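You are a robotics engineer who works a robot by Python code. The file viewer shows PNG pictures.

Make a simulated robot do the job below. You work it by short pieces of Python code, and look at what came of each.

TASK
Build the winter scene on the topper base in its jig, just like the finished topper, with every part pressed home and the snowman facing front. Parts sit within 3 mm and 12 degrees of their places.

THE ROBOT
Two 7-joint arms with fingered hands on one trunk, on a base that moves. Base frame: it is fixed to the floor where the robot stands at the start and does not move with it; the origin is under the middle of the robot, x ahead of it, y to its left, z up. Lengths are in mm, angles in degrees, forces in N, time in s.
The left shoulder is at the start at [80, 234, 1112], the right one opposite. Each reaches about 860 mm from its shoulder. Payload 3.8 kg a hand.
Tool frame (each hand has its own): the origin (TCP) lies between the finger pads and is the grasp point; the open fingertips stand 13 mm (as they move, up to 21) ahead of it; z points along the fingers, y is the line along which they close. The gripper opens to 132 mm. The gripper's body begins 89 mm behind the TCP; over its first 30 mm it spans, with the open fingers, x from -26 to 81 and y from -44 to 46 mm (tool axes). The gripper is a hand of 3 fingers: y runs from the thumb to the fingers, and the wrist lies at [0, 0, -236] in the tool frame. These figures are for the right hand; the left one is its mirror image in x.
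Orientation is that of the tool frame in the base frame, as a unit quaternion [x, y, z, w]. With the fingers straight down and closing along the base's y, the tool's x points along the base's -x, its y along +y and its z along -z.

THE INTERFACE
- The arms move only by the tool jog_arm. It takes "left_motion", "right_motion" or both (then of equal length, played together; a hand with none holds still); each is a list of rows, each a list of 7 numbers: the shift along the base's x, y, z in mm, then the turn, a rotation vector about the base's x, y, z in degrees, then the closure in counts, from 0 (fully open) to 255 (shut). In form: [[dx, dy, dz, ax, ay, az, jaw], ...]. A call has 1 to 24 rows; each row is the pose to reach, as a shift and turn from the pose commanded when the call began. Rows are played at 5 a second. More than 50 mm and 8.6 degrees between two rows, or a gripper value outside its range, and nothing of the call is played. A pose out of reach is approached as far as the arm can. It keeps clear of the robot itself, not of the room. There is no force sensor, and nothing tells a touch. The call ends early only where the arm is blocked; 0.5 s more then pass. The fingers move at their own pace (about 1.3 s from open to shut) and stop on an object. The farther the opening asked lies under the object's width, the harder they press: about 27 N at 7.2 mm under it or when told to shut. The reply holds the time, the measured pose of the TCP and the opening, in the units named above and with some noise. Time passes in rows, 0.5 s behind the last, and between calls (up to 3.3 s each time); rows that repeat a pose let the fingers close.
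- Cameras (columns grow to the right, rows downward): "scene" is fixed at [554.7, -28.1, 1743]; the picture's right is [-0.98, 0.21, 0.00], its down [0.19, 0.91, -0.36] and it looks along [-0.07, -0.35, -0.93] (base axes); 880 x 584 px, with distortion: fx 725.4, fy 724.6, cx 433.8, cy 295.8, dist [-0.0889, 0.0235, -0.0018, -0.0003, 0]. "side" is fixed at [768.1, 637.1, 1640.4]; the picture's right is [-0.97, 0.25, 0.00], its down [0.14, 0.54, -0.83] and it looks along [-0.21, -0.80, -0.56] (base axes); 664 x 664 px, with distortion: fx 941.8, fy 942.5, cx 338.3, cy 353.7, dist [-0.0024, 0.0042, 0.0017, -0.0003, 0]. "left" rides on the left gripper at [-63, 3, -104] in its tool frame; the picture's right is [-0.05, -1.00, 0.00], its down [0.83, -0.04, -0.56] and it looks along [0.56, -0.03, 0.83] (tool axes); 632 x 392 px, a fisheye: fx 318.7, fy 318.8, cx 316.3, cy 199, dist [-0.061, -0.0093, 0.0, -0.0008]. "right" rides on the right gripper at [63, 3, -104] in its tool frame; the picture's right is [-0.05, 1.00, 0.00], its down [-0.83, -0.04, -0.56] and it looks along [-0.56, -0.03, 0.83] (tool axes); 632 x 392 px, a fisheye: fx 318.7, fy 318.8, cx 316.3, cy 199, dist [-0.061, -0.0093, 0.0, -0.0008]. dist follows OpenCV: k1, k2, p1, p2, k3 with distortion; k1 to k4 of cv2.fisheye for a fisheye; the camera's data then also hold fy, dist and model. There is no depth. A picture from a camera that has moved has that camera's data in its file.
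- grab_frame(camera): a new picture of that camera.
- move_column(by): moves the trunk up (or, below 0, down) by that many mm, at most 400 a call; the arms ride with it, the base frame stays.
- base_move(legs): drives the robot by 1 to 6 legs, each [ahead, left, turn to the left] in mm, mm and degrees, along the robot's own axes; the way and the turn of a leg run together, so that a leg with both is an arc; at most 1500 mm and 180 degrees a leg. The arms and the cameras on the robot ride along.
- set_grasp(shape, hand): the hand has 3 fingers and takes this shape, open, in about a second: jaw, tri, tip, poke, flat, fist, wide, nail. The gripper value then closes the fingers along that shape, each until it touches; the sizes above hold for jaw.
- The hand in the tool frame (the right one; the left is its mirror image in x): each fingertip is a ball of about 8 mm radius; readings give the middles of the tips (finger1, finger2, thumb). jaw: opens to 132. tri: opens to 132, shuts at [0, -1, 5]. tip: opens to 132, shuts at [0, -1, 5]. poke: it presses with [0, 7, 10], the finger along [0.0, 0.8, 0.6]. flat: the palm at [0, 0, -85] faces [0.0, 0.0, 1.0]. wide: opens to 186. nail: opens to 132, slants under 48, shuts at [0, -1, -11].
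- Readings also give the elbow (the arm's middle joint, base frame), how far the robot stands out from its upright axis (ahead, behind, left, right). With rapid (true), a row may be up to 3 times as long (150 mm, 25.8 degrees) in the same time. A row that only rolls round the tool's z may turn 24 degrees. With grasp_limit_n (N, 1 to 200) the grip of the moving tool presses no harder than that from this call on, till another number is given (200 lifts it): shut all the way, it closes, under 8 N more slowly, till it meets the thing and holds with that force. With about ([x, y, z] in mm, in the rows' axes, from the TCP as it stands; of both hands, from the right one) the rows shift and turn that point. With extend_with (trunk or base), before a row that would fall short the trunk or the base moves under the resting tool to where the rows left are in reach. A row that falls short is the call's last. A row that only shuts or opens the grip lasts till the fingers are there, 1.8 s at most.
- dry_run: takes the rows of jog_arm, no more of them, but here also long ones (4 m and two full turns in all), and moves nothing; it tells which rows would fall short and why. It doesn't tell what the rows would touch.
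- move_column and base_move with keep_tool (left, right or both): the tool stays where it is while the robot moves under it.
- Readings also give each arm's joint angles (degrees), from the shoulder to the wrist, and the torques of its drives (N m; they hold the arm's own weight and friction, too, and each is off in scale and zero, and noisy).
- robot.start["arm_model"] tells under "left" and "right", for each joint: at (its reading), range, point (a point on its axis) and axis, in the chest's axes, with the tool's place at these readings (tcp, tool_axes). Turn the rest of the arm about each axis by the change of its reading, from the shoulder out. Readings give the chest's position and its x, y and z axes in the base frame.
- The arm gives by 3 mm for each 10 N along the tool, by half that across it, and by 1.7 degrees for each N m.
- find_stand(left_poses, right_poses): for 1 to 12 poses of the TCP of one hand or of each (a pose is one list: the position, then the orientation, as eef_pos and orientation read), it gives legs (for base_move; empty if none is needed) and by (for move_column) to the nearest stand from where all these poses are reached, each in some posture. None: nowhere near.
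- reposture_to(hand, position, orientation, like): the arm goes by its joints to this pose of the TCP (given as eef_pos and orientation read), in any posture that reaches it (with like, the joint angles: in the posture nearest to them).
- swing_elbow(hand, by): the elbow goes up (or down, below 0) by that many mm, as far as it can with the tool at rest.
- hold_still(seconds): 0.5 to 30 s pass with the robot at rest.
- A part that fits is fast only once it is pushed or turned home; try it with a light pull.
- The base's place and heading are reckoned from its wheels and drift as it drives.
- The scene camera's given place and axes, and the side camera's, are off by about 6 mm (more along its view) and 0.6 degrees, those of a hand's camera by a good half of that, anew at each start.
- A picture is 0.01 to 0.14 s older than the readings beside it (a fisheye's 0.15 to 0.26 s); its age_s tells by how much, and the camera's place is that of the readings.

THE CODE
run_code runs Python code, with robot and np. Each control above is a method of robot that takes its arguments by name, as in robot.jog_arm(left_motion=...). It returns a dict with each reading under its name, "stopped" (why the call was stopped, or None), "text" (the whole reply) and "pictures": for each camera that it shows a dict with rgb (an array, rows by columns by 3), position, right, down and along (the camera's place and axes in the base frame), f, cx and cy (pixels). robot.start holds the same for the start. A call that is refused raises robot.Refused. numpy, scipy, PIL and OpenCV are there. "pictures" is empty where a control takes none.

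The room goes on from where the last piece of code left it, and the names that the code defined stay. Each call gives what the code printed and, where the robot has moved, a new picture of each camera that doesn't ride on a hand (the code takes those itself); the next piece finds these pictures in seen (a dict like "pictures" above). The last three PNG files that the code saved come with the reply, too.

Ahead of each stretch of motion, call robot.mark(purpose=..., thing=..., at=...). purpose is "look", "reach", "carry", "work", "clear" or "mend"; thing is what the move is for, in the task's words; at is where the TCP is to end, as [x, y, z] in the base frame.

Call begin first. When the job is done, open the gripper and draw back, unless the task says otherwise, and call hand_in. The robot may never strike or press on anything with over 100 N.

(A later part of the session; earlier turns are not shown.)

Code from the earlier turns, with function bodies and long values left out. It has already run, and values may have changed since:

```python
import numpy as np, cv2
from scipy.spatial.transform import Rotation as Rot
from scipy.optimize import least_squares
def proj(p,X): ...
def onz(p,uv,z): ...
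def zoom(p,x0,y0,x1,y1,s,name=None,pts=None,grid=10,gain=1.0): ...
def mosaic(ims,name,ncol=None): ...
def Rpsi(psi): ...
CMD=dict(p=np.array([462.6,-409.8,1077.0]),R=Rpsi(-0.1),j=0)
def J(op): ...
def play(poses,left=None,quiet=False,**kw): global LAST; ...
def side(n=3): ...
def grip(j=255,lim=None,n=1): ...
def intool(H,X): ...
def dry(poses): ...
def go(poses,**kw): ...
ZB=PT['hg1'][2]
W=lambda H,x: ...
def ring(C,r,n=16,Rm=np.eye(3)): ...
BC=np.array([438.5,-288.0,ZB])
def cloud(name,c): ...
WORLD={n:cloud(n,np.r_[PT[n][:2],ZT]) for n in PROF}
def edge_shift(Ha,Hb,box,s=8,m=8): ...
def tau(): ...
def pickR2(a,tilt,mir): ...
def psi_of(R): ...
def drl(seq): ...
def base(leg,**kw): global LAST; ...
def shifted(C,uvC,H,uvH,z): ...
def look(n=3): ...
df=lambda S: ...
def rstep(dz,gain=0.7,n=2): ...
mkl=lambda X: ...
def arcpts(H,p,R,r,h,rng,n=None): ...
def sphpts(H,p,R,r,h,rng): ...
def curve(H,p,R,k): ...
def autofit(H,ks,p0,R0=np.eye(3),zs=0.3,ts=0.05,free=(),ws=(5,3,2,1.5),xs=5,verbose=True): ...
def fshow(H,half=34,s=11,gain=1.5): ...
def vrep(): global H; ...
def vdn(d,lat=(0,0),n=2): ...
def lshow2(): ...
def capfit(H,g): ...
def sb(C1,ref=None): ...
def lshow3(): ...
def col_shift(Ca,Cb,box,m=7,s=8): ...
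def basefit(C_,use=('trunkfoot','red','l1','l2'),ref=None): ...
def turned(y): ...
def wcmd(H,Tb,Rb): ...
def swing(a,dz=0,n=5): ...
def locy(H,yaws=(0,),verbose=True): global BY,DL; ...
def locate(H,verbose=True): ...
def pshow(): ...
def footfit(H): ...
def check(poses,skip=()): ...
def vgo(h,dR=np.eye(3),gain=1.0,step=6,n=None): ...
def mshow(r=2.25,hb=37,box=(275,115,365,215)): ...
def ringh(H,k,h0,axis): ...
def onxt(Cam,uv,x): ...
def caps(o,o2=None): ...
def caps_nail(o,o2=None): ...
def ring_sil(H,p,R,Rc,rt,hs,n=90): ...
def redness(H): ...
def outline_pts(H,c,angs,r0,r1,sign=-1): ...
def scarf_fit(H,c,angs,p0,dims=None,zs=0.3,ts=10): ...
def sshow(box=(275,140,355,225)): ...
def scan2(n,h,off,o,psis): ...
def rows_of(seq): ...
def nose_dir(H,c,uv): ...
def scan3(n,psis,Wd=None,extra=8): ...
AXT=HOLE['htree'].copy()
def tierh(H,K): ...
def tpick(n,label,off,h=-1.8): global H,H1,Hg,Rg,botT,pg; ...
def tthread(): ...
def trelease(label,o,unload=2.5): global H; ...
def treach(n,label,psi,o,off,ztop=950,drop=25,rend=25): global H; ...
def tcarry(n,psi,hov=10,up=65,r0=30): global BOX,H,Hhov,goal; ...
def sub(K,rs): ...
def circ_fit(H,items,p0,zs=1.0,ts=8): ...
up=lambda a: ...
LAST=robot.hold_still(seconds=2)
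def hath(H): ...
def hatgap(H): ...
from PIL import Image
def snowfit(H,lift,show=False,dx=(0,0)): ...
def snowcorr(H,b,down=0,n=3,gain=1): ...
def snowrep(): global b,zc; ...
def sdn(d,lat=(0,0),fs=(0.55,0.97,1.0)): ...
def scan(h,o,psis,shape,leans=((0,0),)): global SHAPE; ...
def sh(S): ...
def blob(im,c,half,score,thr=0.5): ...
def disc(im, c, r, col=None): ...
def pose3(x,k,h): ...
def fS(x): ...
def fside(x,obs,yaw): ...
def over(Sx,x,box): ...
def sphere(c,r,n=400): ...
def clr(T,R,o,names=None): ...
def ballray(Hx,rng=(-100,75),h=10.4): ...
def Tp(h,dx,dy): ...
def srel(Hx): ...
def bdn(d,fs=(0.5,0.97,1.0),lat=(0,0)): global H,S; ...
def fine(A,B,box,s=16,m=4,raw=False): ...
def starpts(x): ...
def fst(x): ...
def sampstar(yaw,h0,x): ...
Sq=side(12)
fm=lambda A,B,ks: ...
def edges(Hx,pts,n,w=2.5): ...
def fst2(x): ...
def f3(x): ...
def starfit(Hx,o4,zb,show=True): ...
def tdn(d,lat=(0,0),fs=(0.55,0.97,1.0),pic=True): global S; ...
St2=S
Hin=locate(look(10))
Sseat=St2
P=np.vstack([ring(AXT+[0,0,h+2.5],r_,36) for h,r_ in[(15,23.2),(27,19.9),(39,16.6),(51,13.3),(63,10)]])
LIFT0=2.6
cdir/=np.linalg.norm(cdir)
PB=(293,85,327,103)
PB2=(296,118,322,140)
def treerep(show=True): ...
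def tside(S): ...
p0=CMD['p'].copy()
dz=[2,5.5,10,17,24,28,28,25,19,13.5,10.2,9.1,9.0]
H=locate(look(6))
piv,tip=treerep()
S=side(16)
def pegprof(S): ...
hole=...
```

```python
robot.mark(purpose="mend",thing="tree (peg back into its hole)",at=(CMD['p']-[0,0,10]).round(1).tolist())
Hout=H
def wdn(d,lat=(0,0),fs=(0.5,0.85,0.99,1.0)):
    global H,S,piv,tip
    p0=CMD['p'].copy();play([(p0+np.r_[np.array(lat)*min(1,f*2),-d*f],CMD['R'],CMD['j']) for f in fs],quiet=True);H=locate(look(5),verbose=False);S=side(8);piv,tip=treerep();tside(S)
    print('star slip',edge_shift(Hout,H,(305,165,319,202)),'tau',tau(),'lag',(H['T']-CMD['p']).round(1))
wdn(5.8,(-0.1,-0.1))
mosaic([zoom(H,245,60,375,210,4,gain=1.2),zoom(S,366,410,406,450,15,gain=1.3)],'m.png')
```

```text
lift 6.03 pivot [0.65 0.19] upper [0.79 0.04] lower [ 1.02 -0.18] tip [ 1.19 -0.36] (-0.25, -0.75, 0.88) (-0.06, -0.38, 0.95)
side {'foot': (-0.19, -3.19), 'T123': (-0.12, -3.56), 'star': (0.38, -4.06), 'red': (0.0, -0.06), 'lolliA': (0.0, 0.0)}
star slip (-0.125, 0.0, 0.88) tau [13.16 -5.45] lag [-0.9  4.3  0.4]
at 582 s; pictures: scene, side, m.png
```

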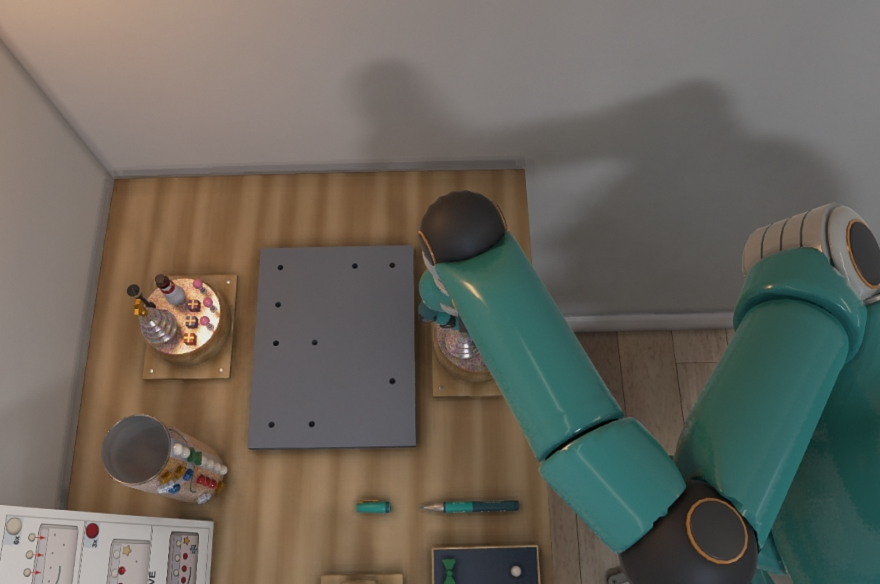

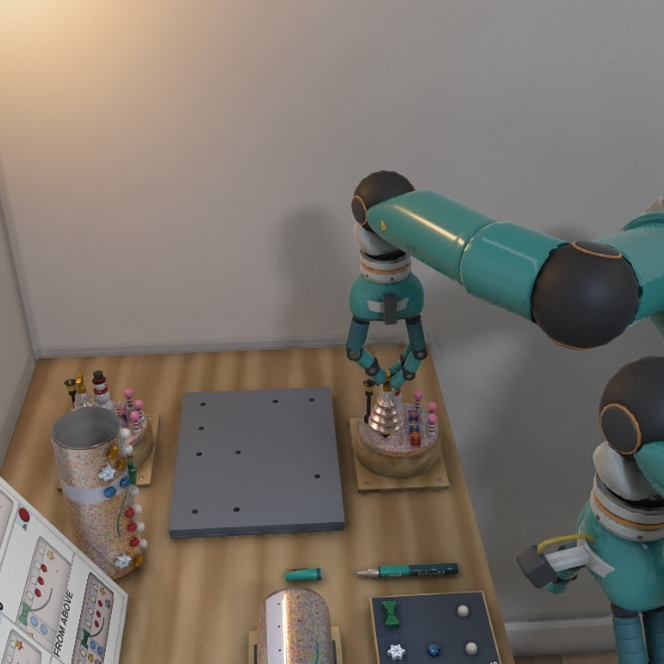

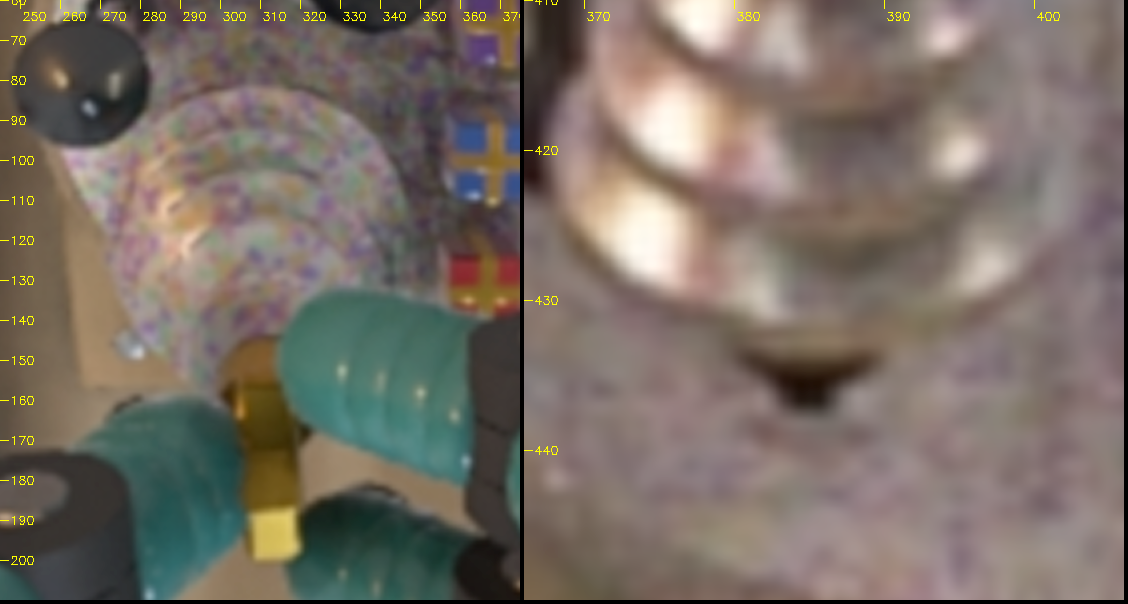

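```python
WORLD['star']=cloud('star',AXT+[0,0,72.5])
for k in['T1','T2','T3','T4','T5']:print(k,(WORLD[k][:,2].min()-ZB).round(1),(WORLD[k][:,2].max()-ZB).round(1))
Rw=Rpsi(82)@Rot.from_rotvec(np.radians([-1.4,0,0])).as_matrix()
AT=AXT+[-0.1,-0.05,0]
def Tw(h): return AT+[0,0,h]-Rw@[0,0.8,4.7]
for h,o in((92,46),(70,46),(50,46),(40,46),(33,46),(28.5,46),(28.5,38),(25.5,38)):
    c=clr(Tw(h),Rw,o,[k for k in WORLD if k!='tumbler']);print(h,o,sorted(c.items(),key=lambda x:x[1])[:6])
print(dry([(Tw(28.5)-[-1.3,4.3,0],Rot.from_euler('z',-1.8,degrees=True).as_matrix()@Rw,J(46))]))
```

```text
T1 16.2 28.2
T2 27.2 39.2
T3 38.0 50.0
T4 48.8 60.8
T5 60.0 72.0
92 46 [('star', 12.4), ('T5', 23.6), ('trunk', 24.1), ('hat', 31.3), ('lhead', 31.9), ('T4', 32.5)]
70 46 [('T5', 14.0), ('T4', 16.5), ('star', 17.4), ('lhead', 20.5), ('trunk', 20.6), ('T3', 22.6)]
50 46 [('T3', 8.5), ('T4', 10.0), ('T2', 13.4), ('T5', 15.6), ('scarf', 19.7), ('hat', 20.3)]
40 46 [('T2', 6.1), ('T3', 6.7), ('T4', 12.1), ('T1', 12.7), ('red', 17.1), ('blue', 17.2)]
33 46 [('T2', 3.4), ('T1', 6.6), ('T3', 7.5), ('red', 10.1), ('blue', 10.3), ('lB', 13.8)]
28.5 46 [('T1', 3.2), ('T2', 3.3), ('red', 5.7), ('blue', 5.8), ('T3', 9.4), ('lB', 10.9)]
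28.5 38 [('T2', -0.6), ('T1', 0.8), ('T3', 5.8), ('red', 6.6), ('blue', 7.2), ('T4', 13.3)]
25.5 38 [('T1', -1.7), ('T2', -0.4), ('red', 4.1), ('blue', 4.9), ('T3', 7.1), ('lB', 11.6)]
every row is in reach
at 582 s; pictures: scene, side
```

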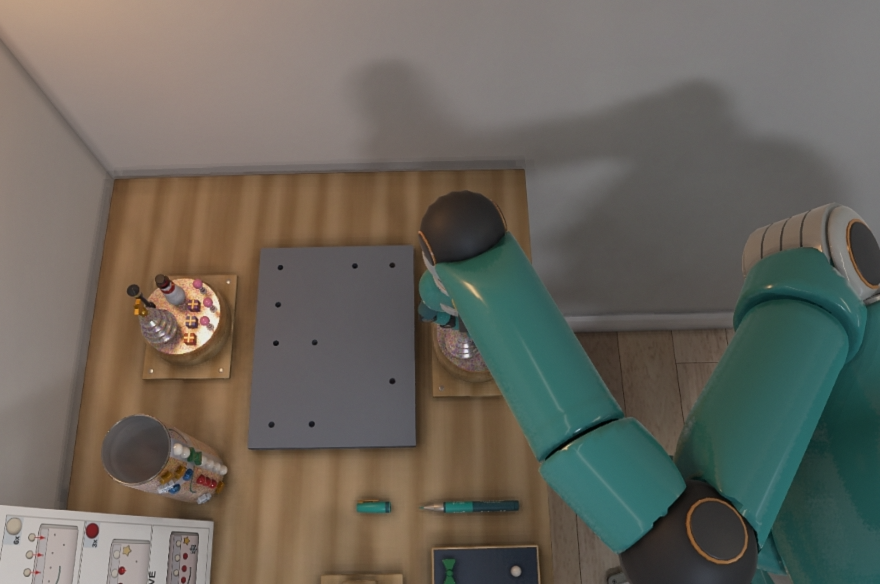

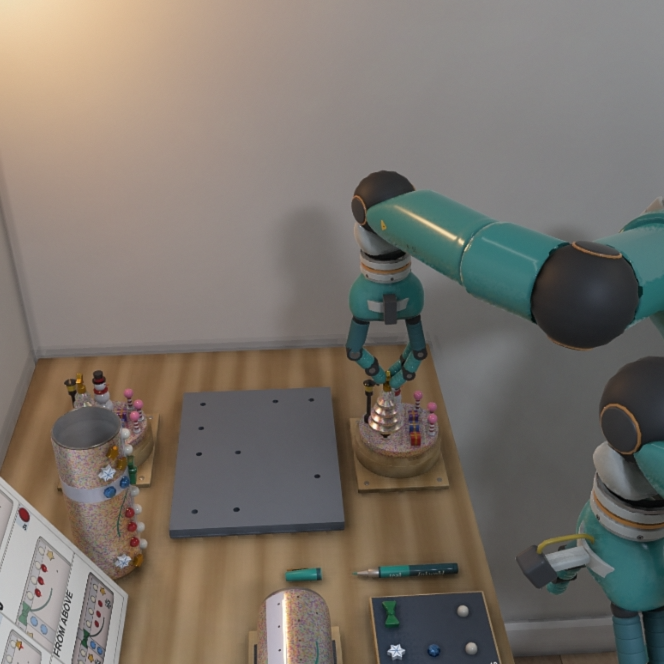

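```python
p=CMD['p']+[-0.25,-0.05,-4.0];p0=CMD['p'].copy();R=CMD['R']
play([(p0+(p-p0)*0.6,R,CMD['j']),(p,R,CMD['j']),(p,R,J(14)),(p-[0,0,1],R,J(34)),(p-[0,0,1.1],R,J(34))],quiet=True)
H=locate(look(6));S=side(12);Hrest=H;Srest2=S;tside(S)
print({k:tuple(float(x) for x in fine(Sq,S,bx)[:2]) for k,bx in dict(T45=(376,398,396,412),T123=(372,412,394,436),foot=(378,435,392,442),red=(408,432,422,448)).items()})
mosaic([zoom(H,245,60,375,210,5,gain=1.2),zoom(S,352,354,440,456,7,gain=1.3)],'m.png')
```

```text
locate [-0.07 -0.26  0.53 -0.04 -0.02  0.12] px 12784 ncc 0.82
base yaw -1.82
side {'foot': (-0.31, -0.88), 'T123': (-0.25, -0.75), 'star': (-8.06, 4.31), 'red': (-0.06, 0.0), 'lolliA': (0.0, 0.0)}
{'T45': (-0.25, -0.75), 'T123': (-0.25, -0.69), 'foot': (-0.19, -0.81), 'red': (0.0, 0.0)}
at 584 s; pictures: scene, side, m.png
```

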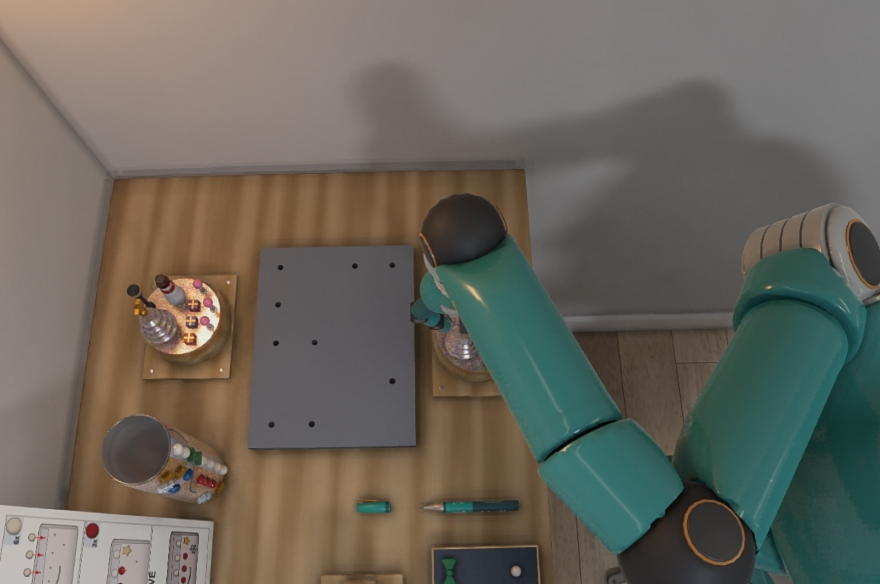

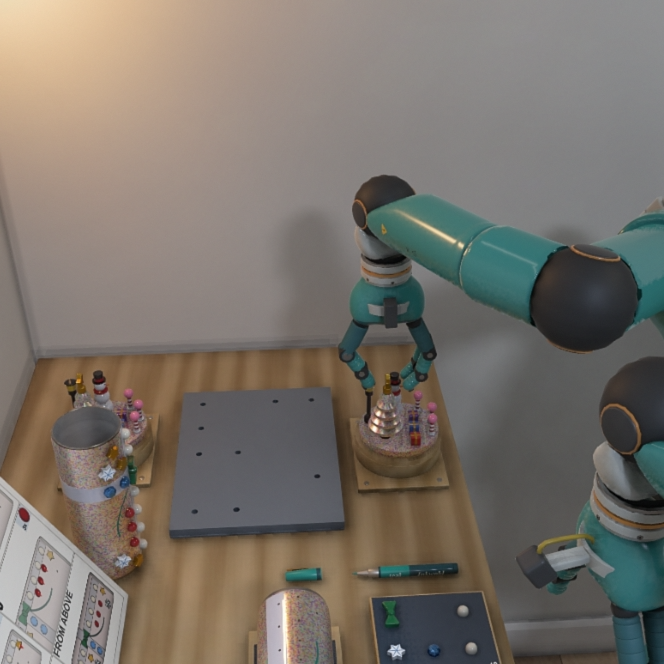

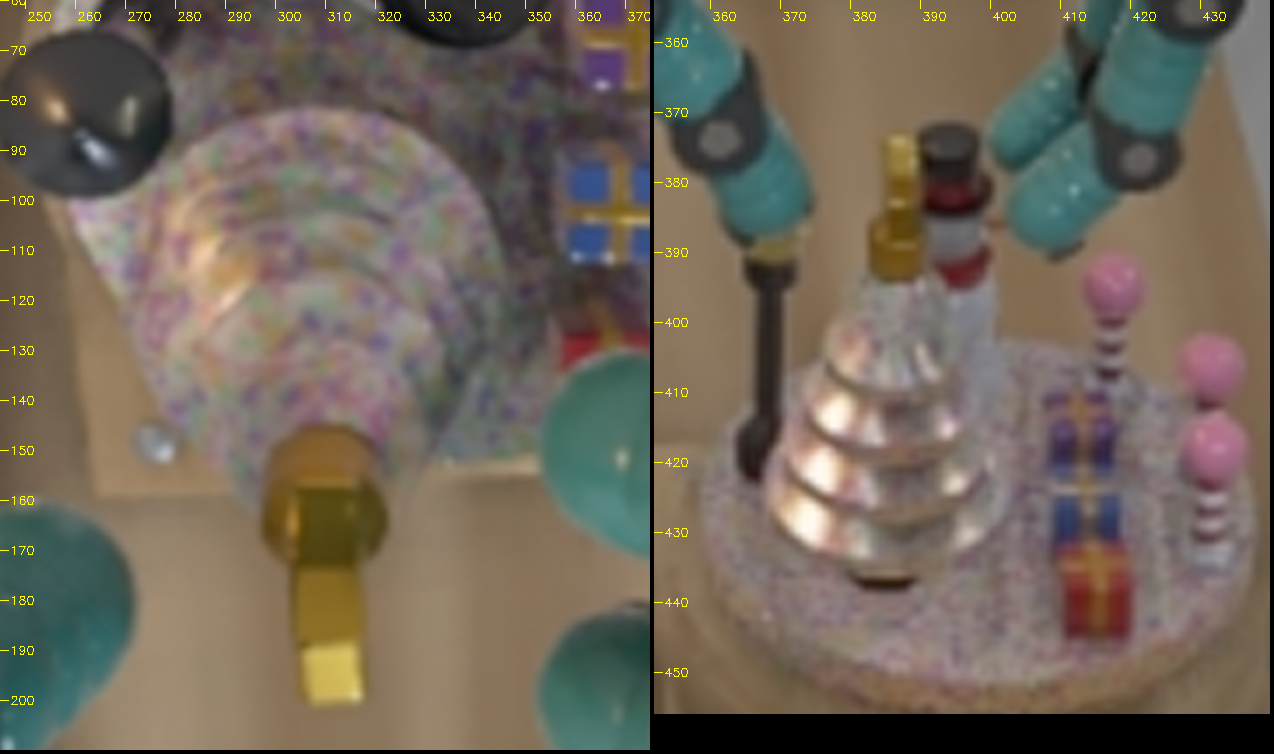

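```python
AT=AXT+[0.25,-0.05,0]
off=H['T']-CMD['p'];off[2]=0;Rwc=Rot.from_euler('z',-1.8,degrees=True).as_matrix()@Rw
robot.mark(purpose="mend",thing="tree (take it by its second tier)",at=(Tw(31)-off).round(1).tolist())
R0=CMD['R'];rv=Rot.from_matrix(Rwc@R0.T).as_rotvec();p0=CMD['p'].copy()
seq=[(86,0.4,42),(75,0.8,46),(61,1,46),(48,1,46),(38,1,46),(33,1,45),(31.1,1,44),(31,1,44)]
ps=[(np.r_[p0[:2]+((Tw(h)-off)[:2]-p0[:2])*f,Tw(h)[2]],Rot.from_rotvec(rv*f).as_matrix()@R0,J(o)) for h,f,o in seq]
go(ps,quiet=True);H=locate(look(5));S=side(8);print(H['T']-Tw(31),LAST['right_fingertips'],tau());tside(S)
P=np.vstack([ring(AT+[0,0,h+1.3],r_,36) for h,r_ in[(27.2,19.9),(31,19.9)]])
mosaic([zoom(H,215,90,425,290,4,pts=proj(H,P),gain=1.2),zoom(S,342,354,440,456,8,gain=1.3)],'m.png')
```

```text
locate [ 0.29 -0.17 -0.42 -0.03 -0.    0.07] px 11151 ncc 0.85
base yaw -1.77
[-0.37572557  0.49702543 -1.02745981] [[12.2, 30.2, 6.1], [-12.1, 30.0, 4.8], [-0.6, -31.1, 4.3]] [13.25 -5.33]
side {'foot': (-0.31, -0.88), 'T123': (-0.31, -0.31), 'star': (-8.56, 1.12), 'red': (0.0, 0.0), 'lolliA': (-2.56, -3.69)}
at 586 s; pictures: scene, side, m.png
```

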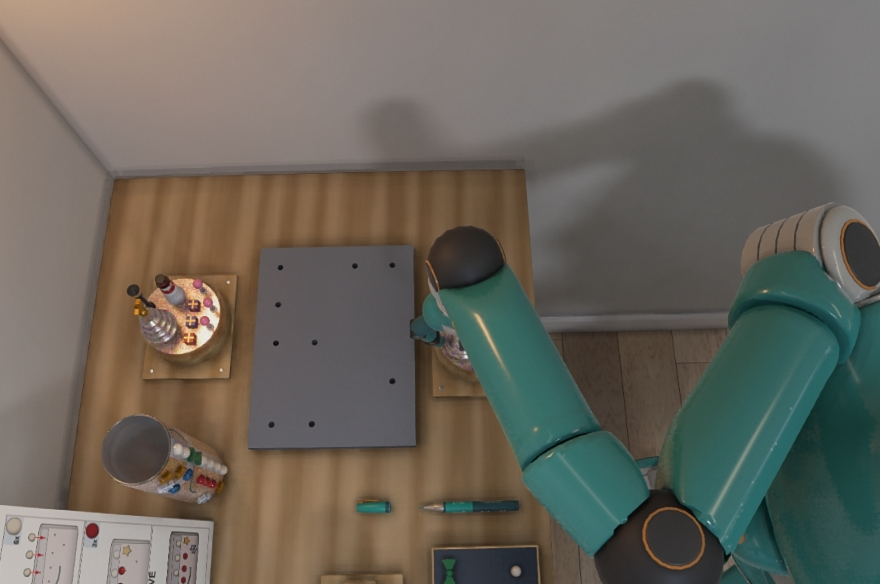

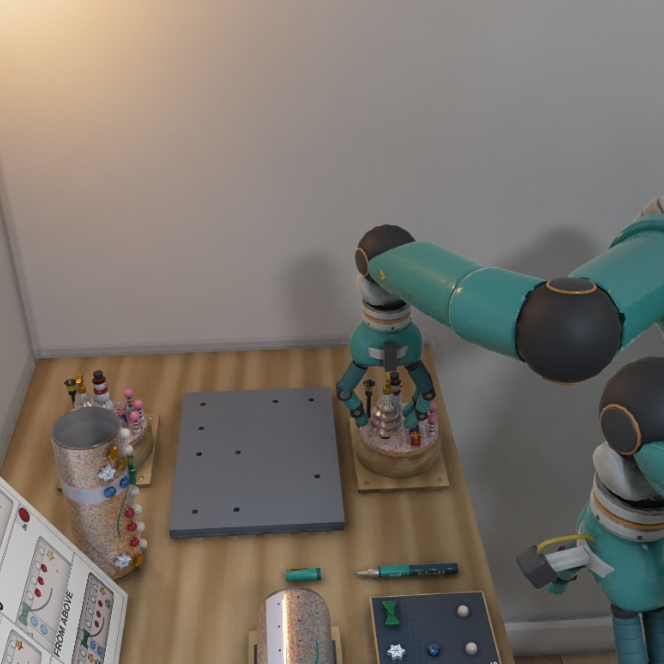

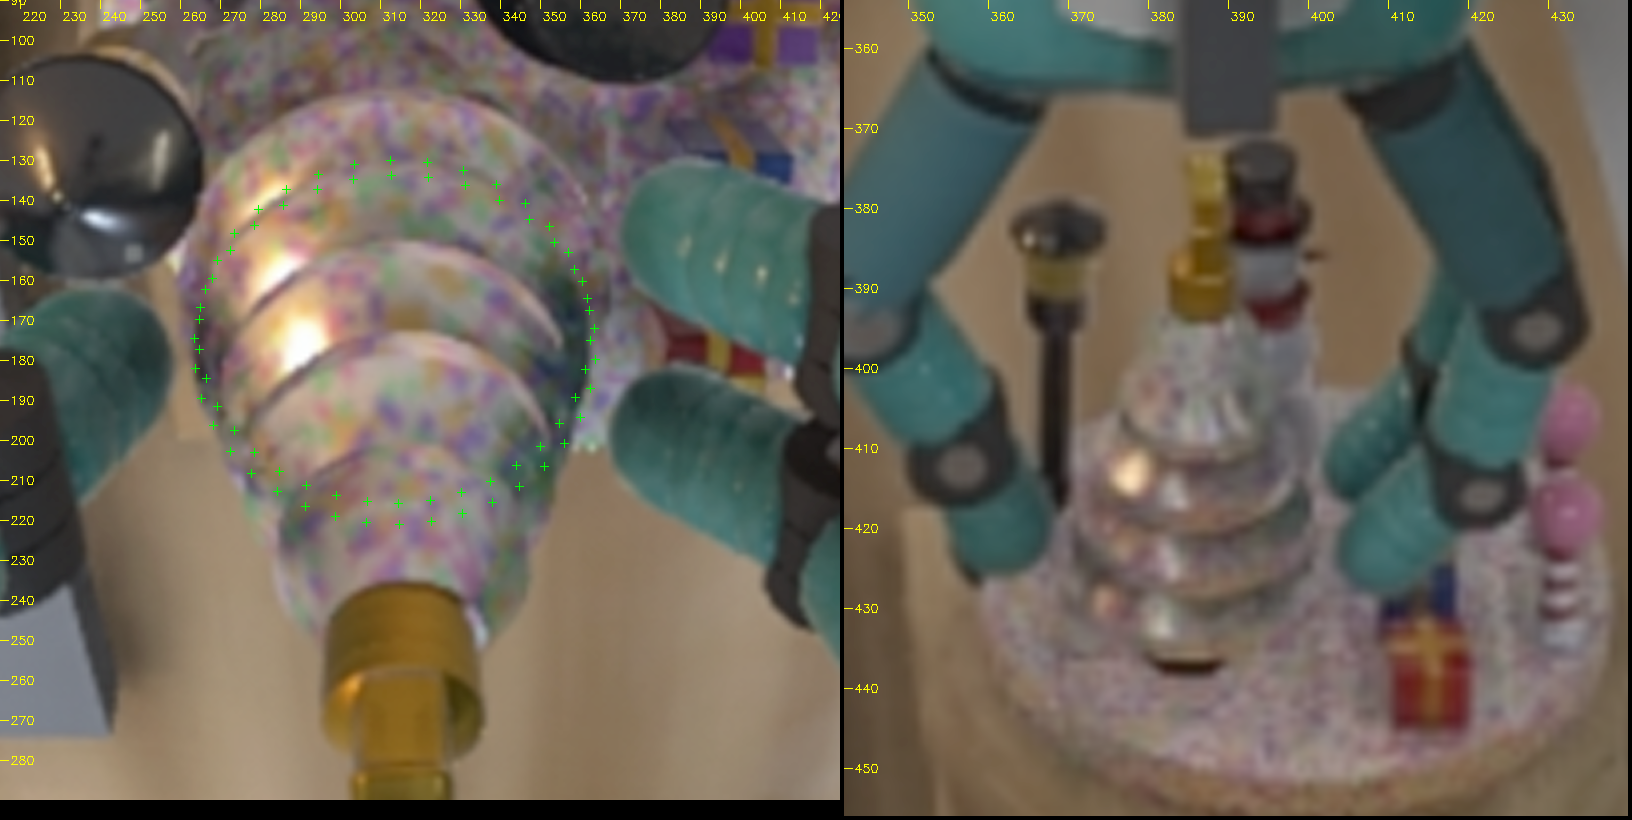

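```python
Hopen=H;Sopen=S
grip(255,4,2);H=locate(look(5));S=side(8)
TBX=dict(star=(381,371,391,395),foot=(378,435,392,442),red=(408,434,422,448),lamp=(360,377,376,396),hat=(392,370,401,396),rimL=(354,430,368,450),rimnear=(375,448,420,462))
def ts2(S,ref=None): print('side',{k:tuple(float(x) for x in fine(ref or Sopen,S,bx,m=5)[:2]) for k,bx in TBX.items()})
ts2(S);Hg0=H
def wpress(d,fs=(0.5,0.97,1.0)):
    global H,S
    p0=CMD['p'].copy();play([(p0-[0,0,d*f],CMD['R'],CMD['j']) for f in fs],quiet=True);H=locate(look(5),verbose=False);S=side(10);ts2(S)
    print('tau',tau(),'lag',(H['T']-CMD['p']).round(1),'T',(H['T']-AXT).round(2),'star',[float(x) for x in fine(Hg0,H,(293,232,338,285),m=8)],'T2',[float(x) for x in fine(Hg0,H,(295,133,335,148),m=6)],'T1',[float(x) for x in fine(Hg0,H,(295,115,335,128),m=6)],LAST['right_fingertips'])
mosaic([zoom(H,215,90,425,290,4,gain=1.2),zoom(S,342,354,440,456,8,gain=1.3)],'m.png')
```

```text
t 587.1 stop None pos [466.2, -271.9, 883.0] err [ 0.3 10.8 -0.7] rot [-0.22 -0.16 -0.01] open 31.8
   tips [[12.1, 24.6, 5.3], [-12.0, 25.0, 5.0], [0.1, -24.9, 3.2]] elbow [383.9, 10.7, 1180.9] q [139.6, -16.0, 124.2, 127.4, 83.8, 78.1, -68.9] tau [12.96, 3.6, -5.68, 0.68, 0.02, -0.05, -0.09]
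locate [ 0.51 -0.11 -0.23 -0.08 -0.03  0.08] px 10871 ncc 0.85
base yaw -1.78
side {'star': (1.75, 0.12), 'foot': (0.44, 0.0), 'red': (0.0, 0.0), 'lamp': (0.12, 0.06), 'hat': (0.25, -0.06), 'rimL': (0.06, 0.0), 'rimnear': (0.0, 0.0)}
at 587 s; pictures: scene, side, m.png
```

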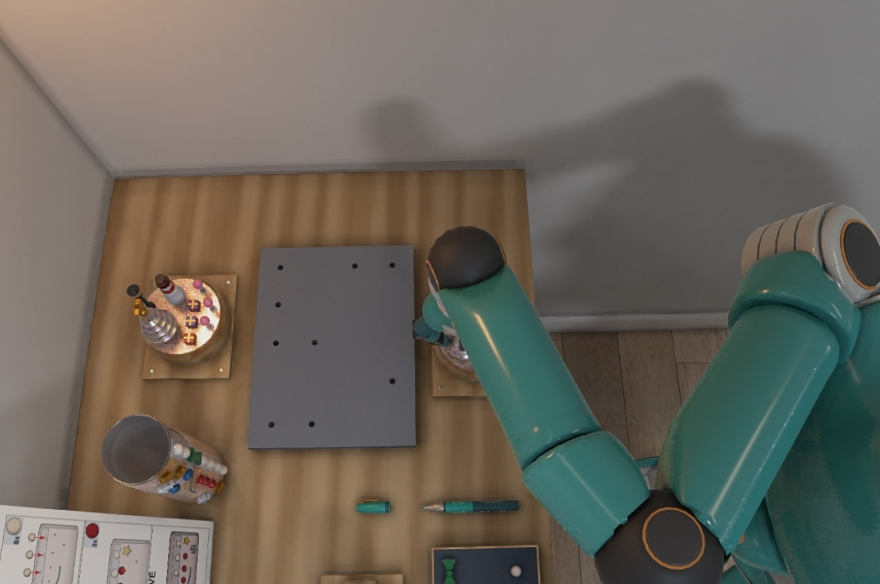

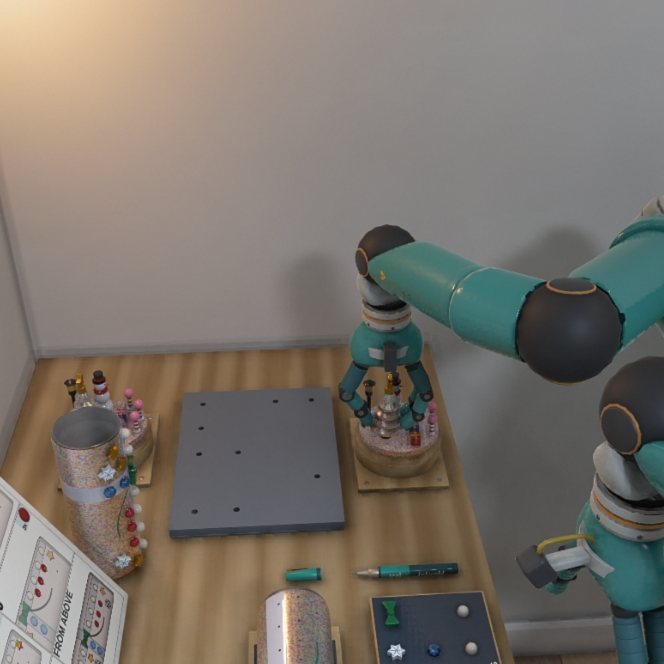

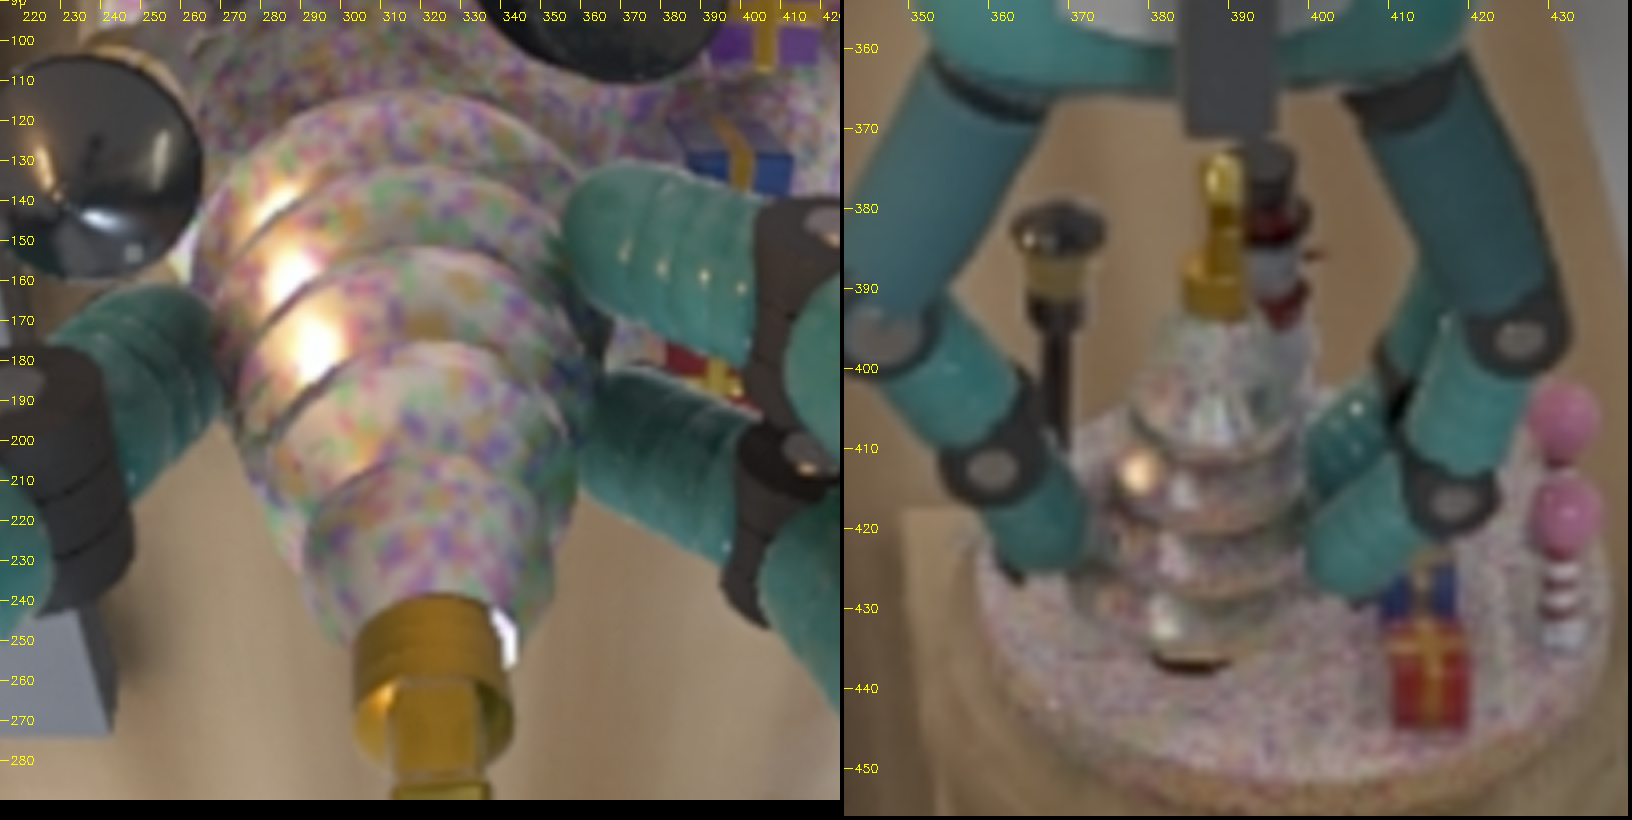

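```python
robot.mark(purpose="work",thing="tree (press home)",at=(CMD['p']+[0.6,0,-5]).round(1).tolist())
def wpress(d,lat=(0,0),fs=(0.5,0.97,1.0)):
    global H,S
    p0=CMD['p'].copy();play([(p0+np.r_[np.array(lat)*min(1,2*f),-d*f],CMD['R'],CMD['j']) for f in fs],quiet=True);H=locate(look(5),verbose=False);S=side(10);ts2(S)
    print('tau',tau(),'lag',(H['T']-CMD['p']).round(1),'T',(H['T']-AXT).round(2),'yaw',round(H['yaw'],2),'vs open: star',[float(x) for x in fine(Hopen,H,(293,232,338,285),m=10)],'T2',[float(x) for x in fine(Hopen,H,(295,133,335,148),m=6)],'T1',[float(x) for x in fine(Hopen,H,(295,115,335,128),m=6)],'hat',[float(x) for x in fine(Hopen,H,(345,85,392,116),m=6)],LAST['right_fingertips'])
print((Hopen['T']-AXT).round(2),(Hg0['T']-AXT).round(2),fine(Hopen,Hg0,(293,232,338,285),m=10))
wpress(0.7,(0.55,-0.2))
```

```text
[ 0.78  0.32 34.65] [ 0.83  0.37 34.54] (np.float64(7.81), np.float64(2.69), 0.77)
side {'star': (0.81, 0.12), 'foot': (0.38, 0.06), 'red': (0.0, 0.0), 'lamp': (0.06, 0.0), 'hat': (0.06, 0.0), 'rimL': (0.0, 0.0), 'rimnear': (0.0, 0.0)}
tau [13.33 -5.83] lag [-1.4  5.4 -0.5] T [ 1.77  0.2  34.49] yaw -1.78 vs open: star [7.38, 2.31, 0.82] T2 [3.94, 0.69, 0.93] T1 [3.81, 0.38, 0.95] hat [3.94, 0.0, 0.87] [[12.1, 24.6, 5.3], [-12.0, 25.0, 5.0], [0.1, -24.9, 3.2]]
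at 588 s; pictures: scene, side
```

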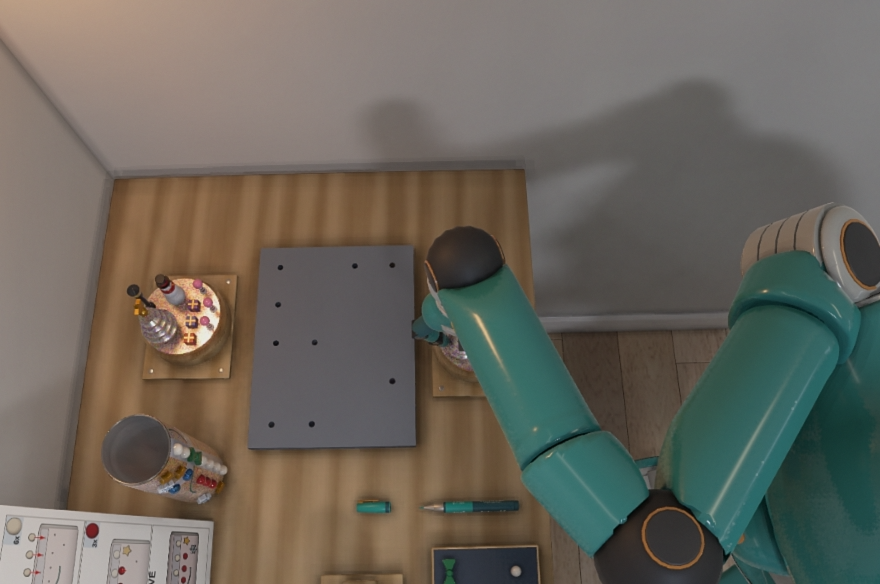

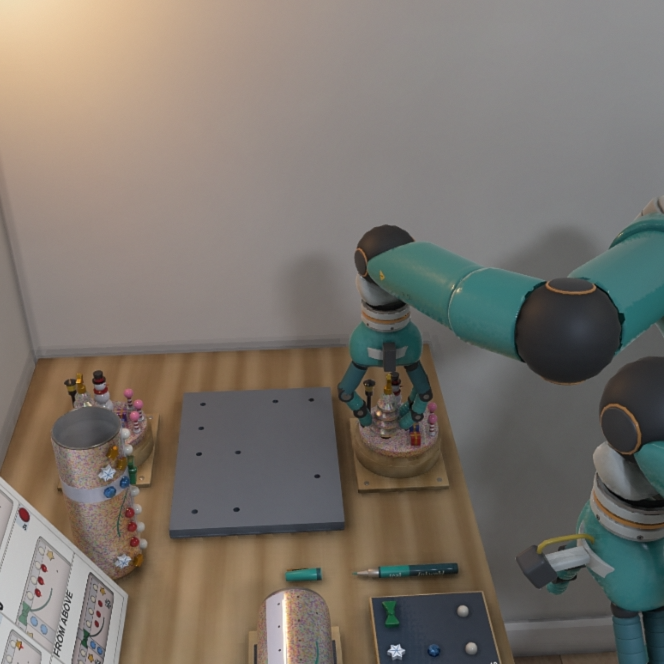

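```python
wpress(3.0)
```

```text
side {'star': (0.19, 0.94), 'foot': (0.25, 0.81), 'red': (0.0, 0.0), 'lamp': (0.06, 0.06), 'hat': (-0.06, 0.0), 'rimL': (0.0, 0.0), 'rimnear': (0.0, 0.06)}
tau [12.26 -5.06] lag [-1.4  5.2  0.7] T [ 1.76  0.04 32.72] yaw -1.76 vs open: star [5.38, 2.31, 0.85] T2 [3.88, 0.75, 0.95] T1 [3.5, 1.12, 0.96] hat [5.69, 2.75, 0.8] [[12.1, 24.6, 5.3], [-12.0, 25.0, 5.0], [0.1, -24.9, 3.2]]
at 589 s; pictures: scene, side
```

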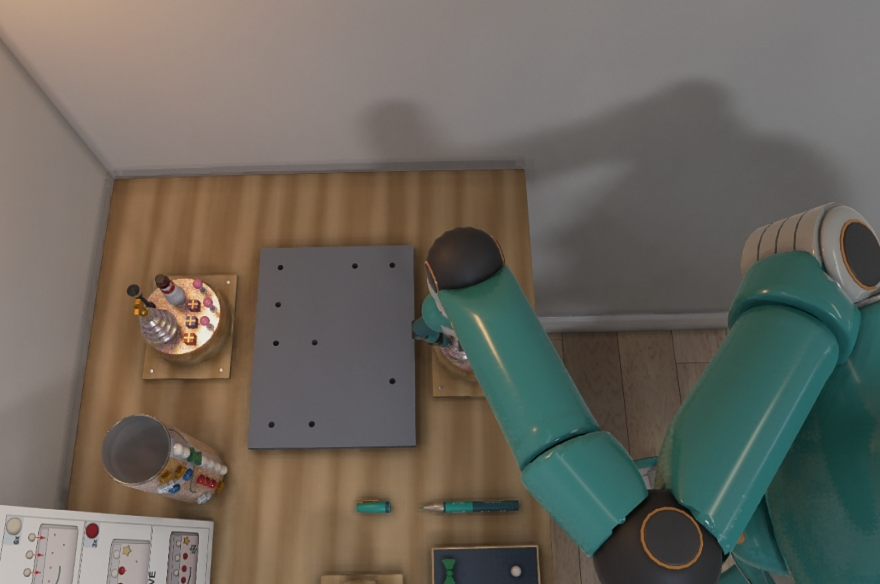

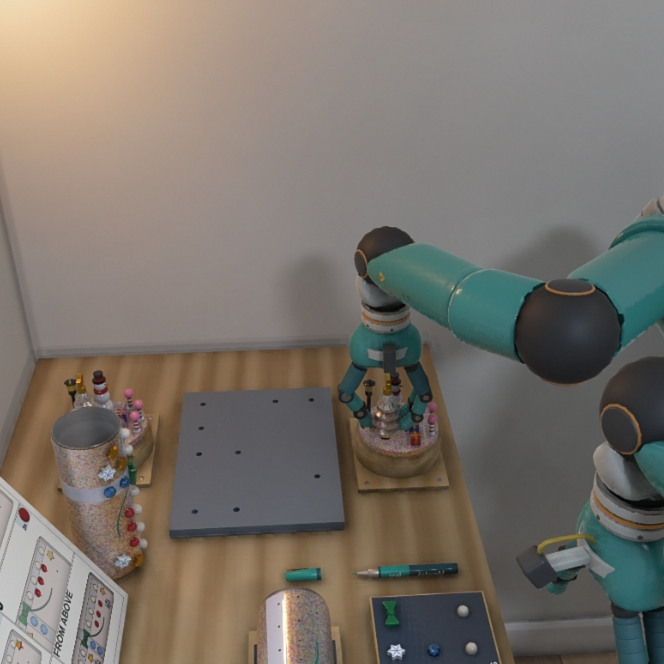

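```python
wpress(1.3);Hpr=H;Spr2=S
```

```text
side {'star': (0.19, 0.94), 'foot': (0.25, 0.81), 'red': (0.0, 0.0), 'lamp': (0.06, 0.06), 'hat': (-0.19, 0.06), 'rimL': (0.0, 0.06), 'rimnear': (0.0, 0.06)}
tau [11.61 -4.39] lag [-1.3  5.3  1.3] T [ 1.91  0.07 31.94] yaw -1.76 vs open: star [5.94, 3.88, 0.7] T2 [3.94, 1.25, 0.96] T1 [3.75, 1.62, 0.95] hat [6.0, 3.38, 0.76] [[12.1, 24.6, 5.3], [-12.2, 24.2, 5.0], [-0.6, -23.6, 4.5]]
at 589 s; pictures: scene, side
```

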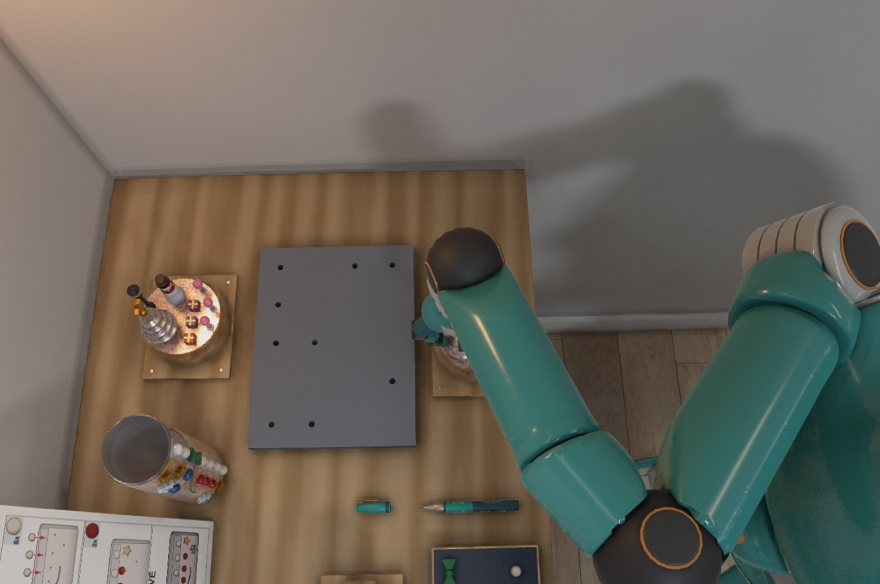

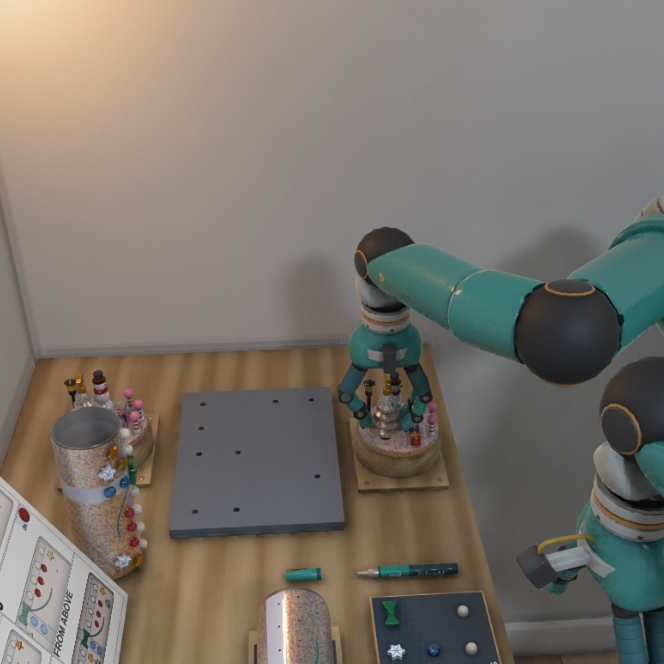

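```python
robot.mark(purpose="work",thing="tree (light pull)",at=(CMD['p']+[0,0,5.3]).round(1).tolist())
wpress(-5.3,fs=(0.35,0.7,0.92,0.99,1.0));ts2(S,Spr2);Hpl=H;Spl2=S
mosaic([zoom(x,352,364,440,466,8,gain=1.3) for x in(Spr2,S)],'m.png')
```

```text
side {'star': (0.06, -1.0), 'foot': (-0.38, -0.44), 'red': (-0.69, -0.81), 'lamp': (0.0, -1.31), 'hat': (0.0, -0.81), 'rimL': (-0.44, -1.06), 'rimnear': (-0.94, -0.62)}
tau [13.88 -6.5 ] lag [-1.3  5.  -1.5] T [ 1.87 -0.21 34.5 ] yaw -1.93 vs open: star [7.75, -1.69, 0.68] T2 [4.25, -0.12, 0.94] T1 [2.88, 0.25, 0.93] hat [6.0, -1.38, 0.71] [[12.1, 24.6, 5.3], [-12.4, 25.1, 4.5], [-0.6, -23.6, 4.5]]
side {'star': (-0.19, -1.94), 'foot': (-0.56, -1.19), 'red': (-0.69, -0.88), 'lamp': (-0.06, -1.44), 'hat': (0.19, -0.81), 'rimL': (-0.5, -1.25), 'rimnear': (-0.94, -0.69)}
at 591 s; pictures: scene, side, m.png
```

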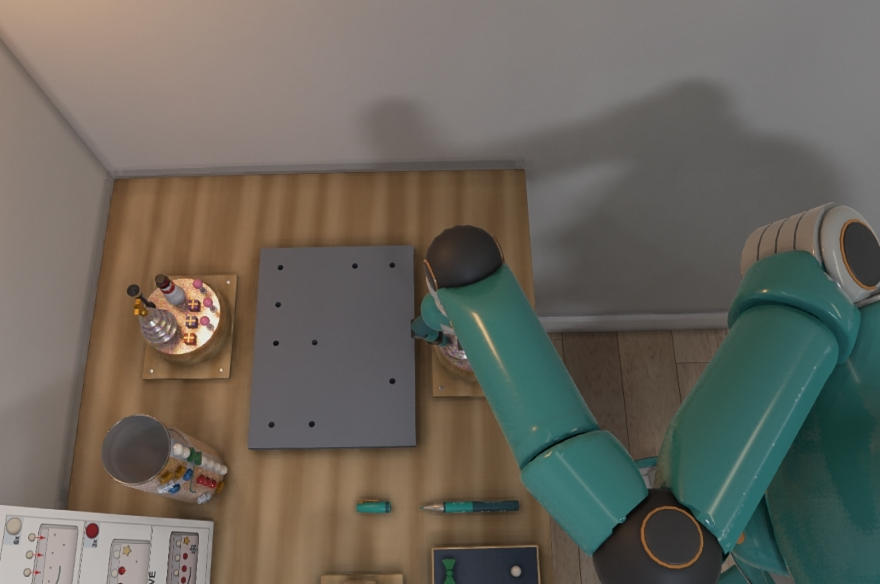

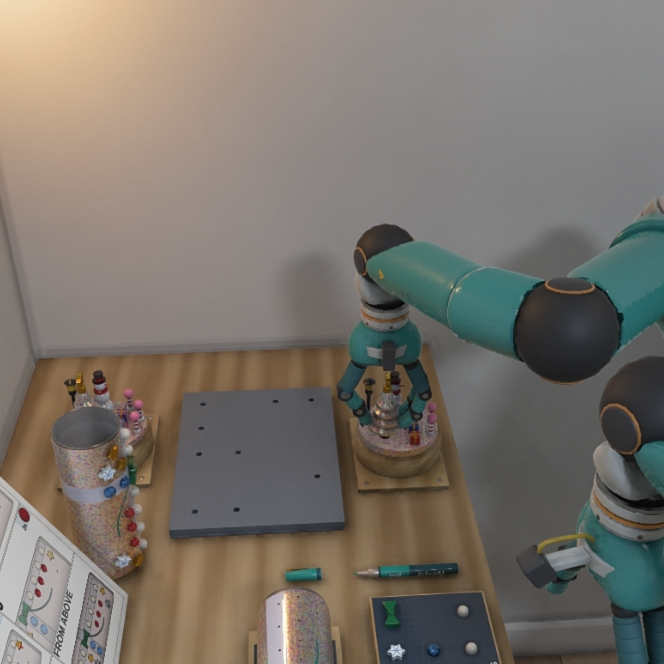

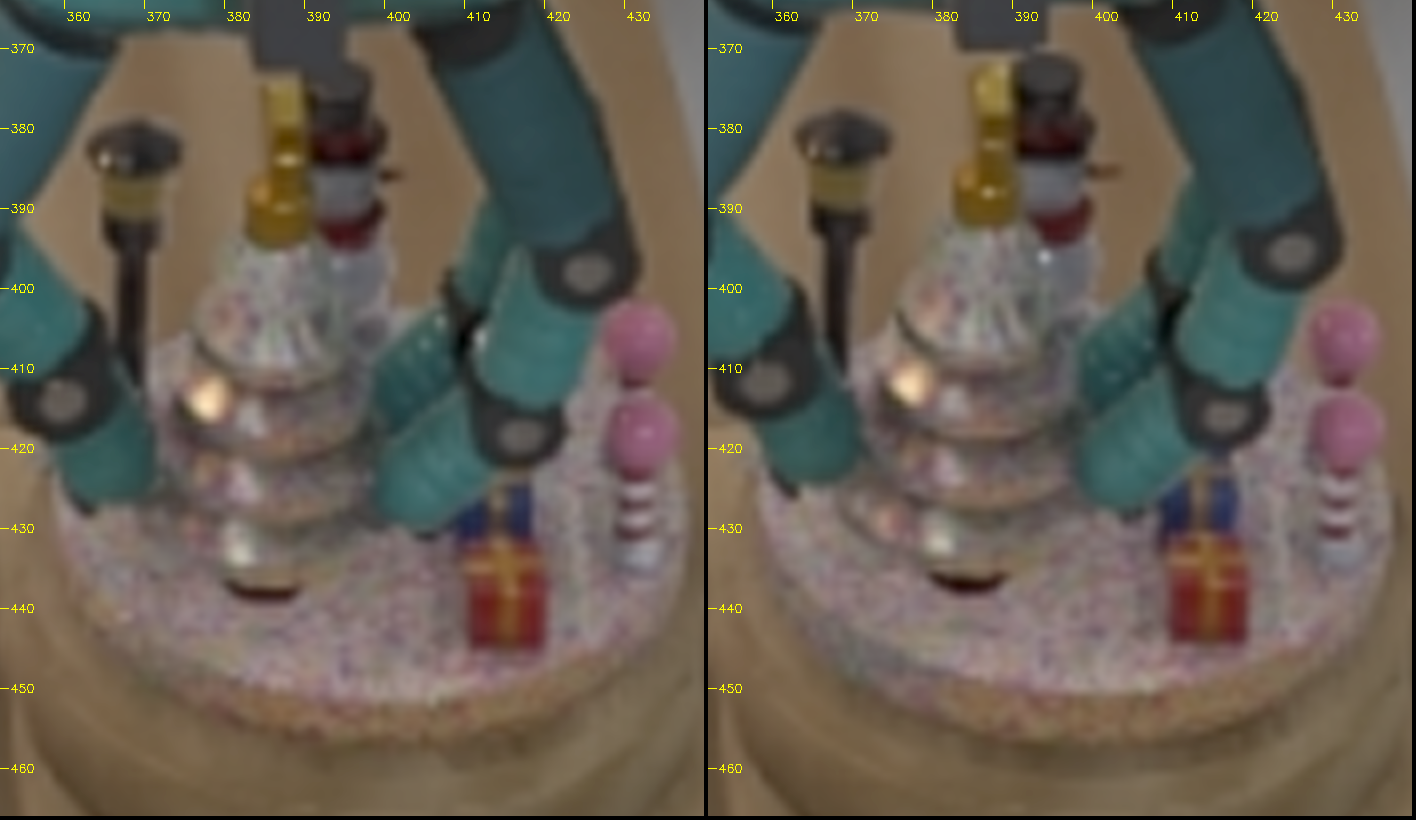

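```python
robot.mark(purpose="clear",thing="tree",at=(CMD['p']+[0,0,85]).round(1).tolist())
p0=CMD['p'].copy();R=CMD['R'];pn=p0-[0,0,3.3]
play([(p0-[0,0,2],R,255),(pn,R,255),(pn,R,J(45)),(pn+[0,0,4],R,J(46)),(pn+[0,0,4.1],R,J(46))],quiet=True)
H=locate(look(5));S=side(12);ts2(S,Spr2);Srel=S
mosaic([zoom(x,352,364,440,466,8,gain=1.3) for x in(Spr2,S)],'m.png')
```

```text
locate [-0.98  0.4  -3.27  0.03 -0.14  0.74] px 10973 ncc 0.85
base yaw -2.44
side {'star': (-0.69, -0.25), 'foot': (-0.62, -0.12), 'red': (-0.81, 0.0), 'lamp': (-0.38, -0.44), 'hat': (-0.19, 0.0), 'rimL': (-0.44, -0.12), 'rimnear': (-0.88, -0.12)}
at 593 s; pictures: scene, side, m.png
```

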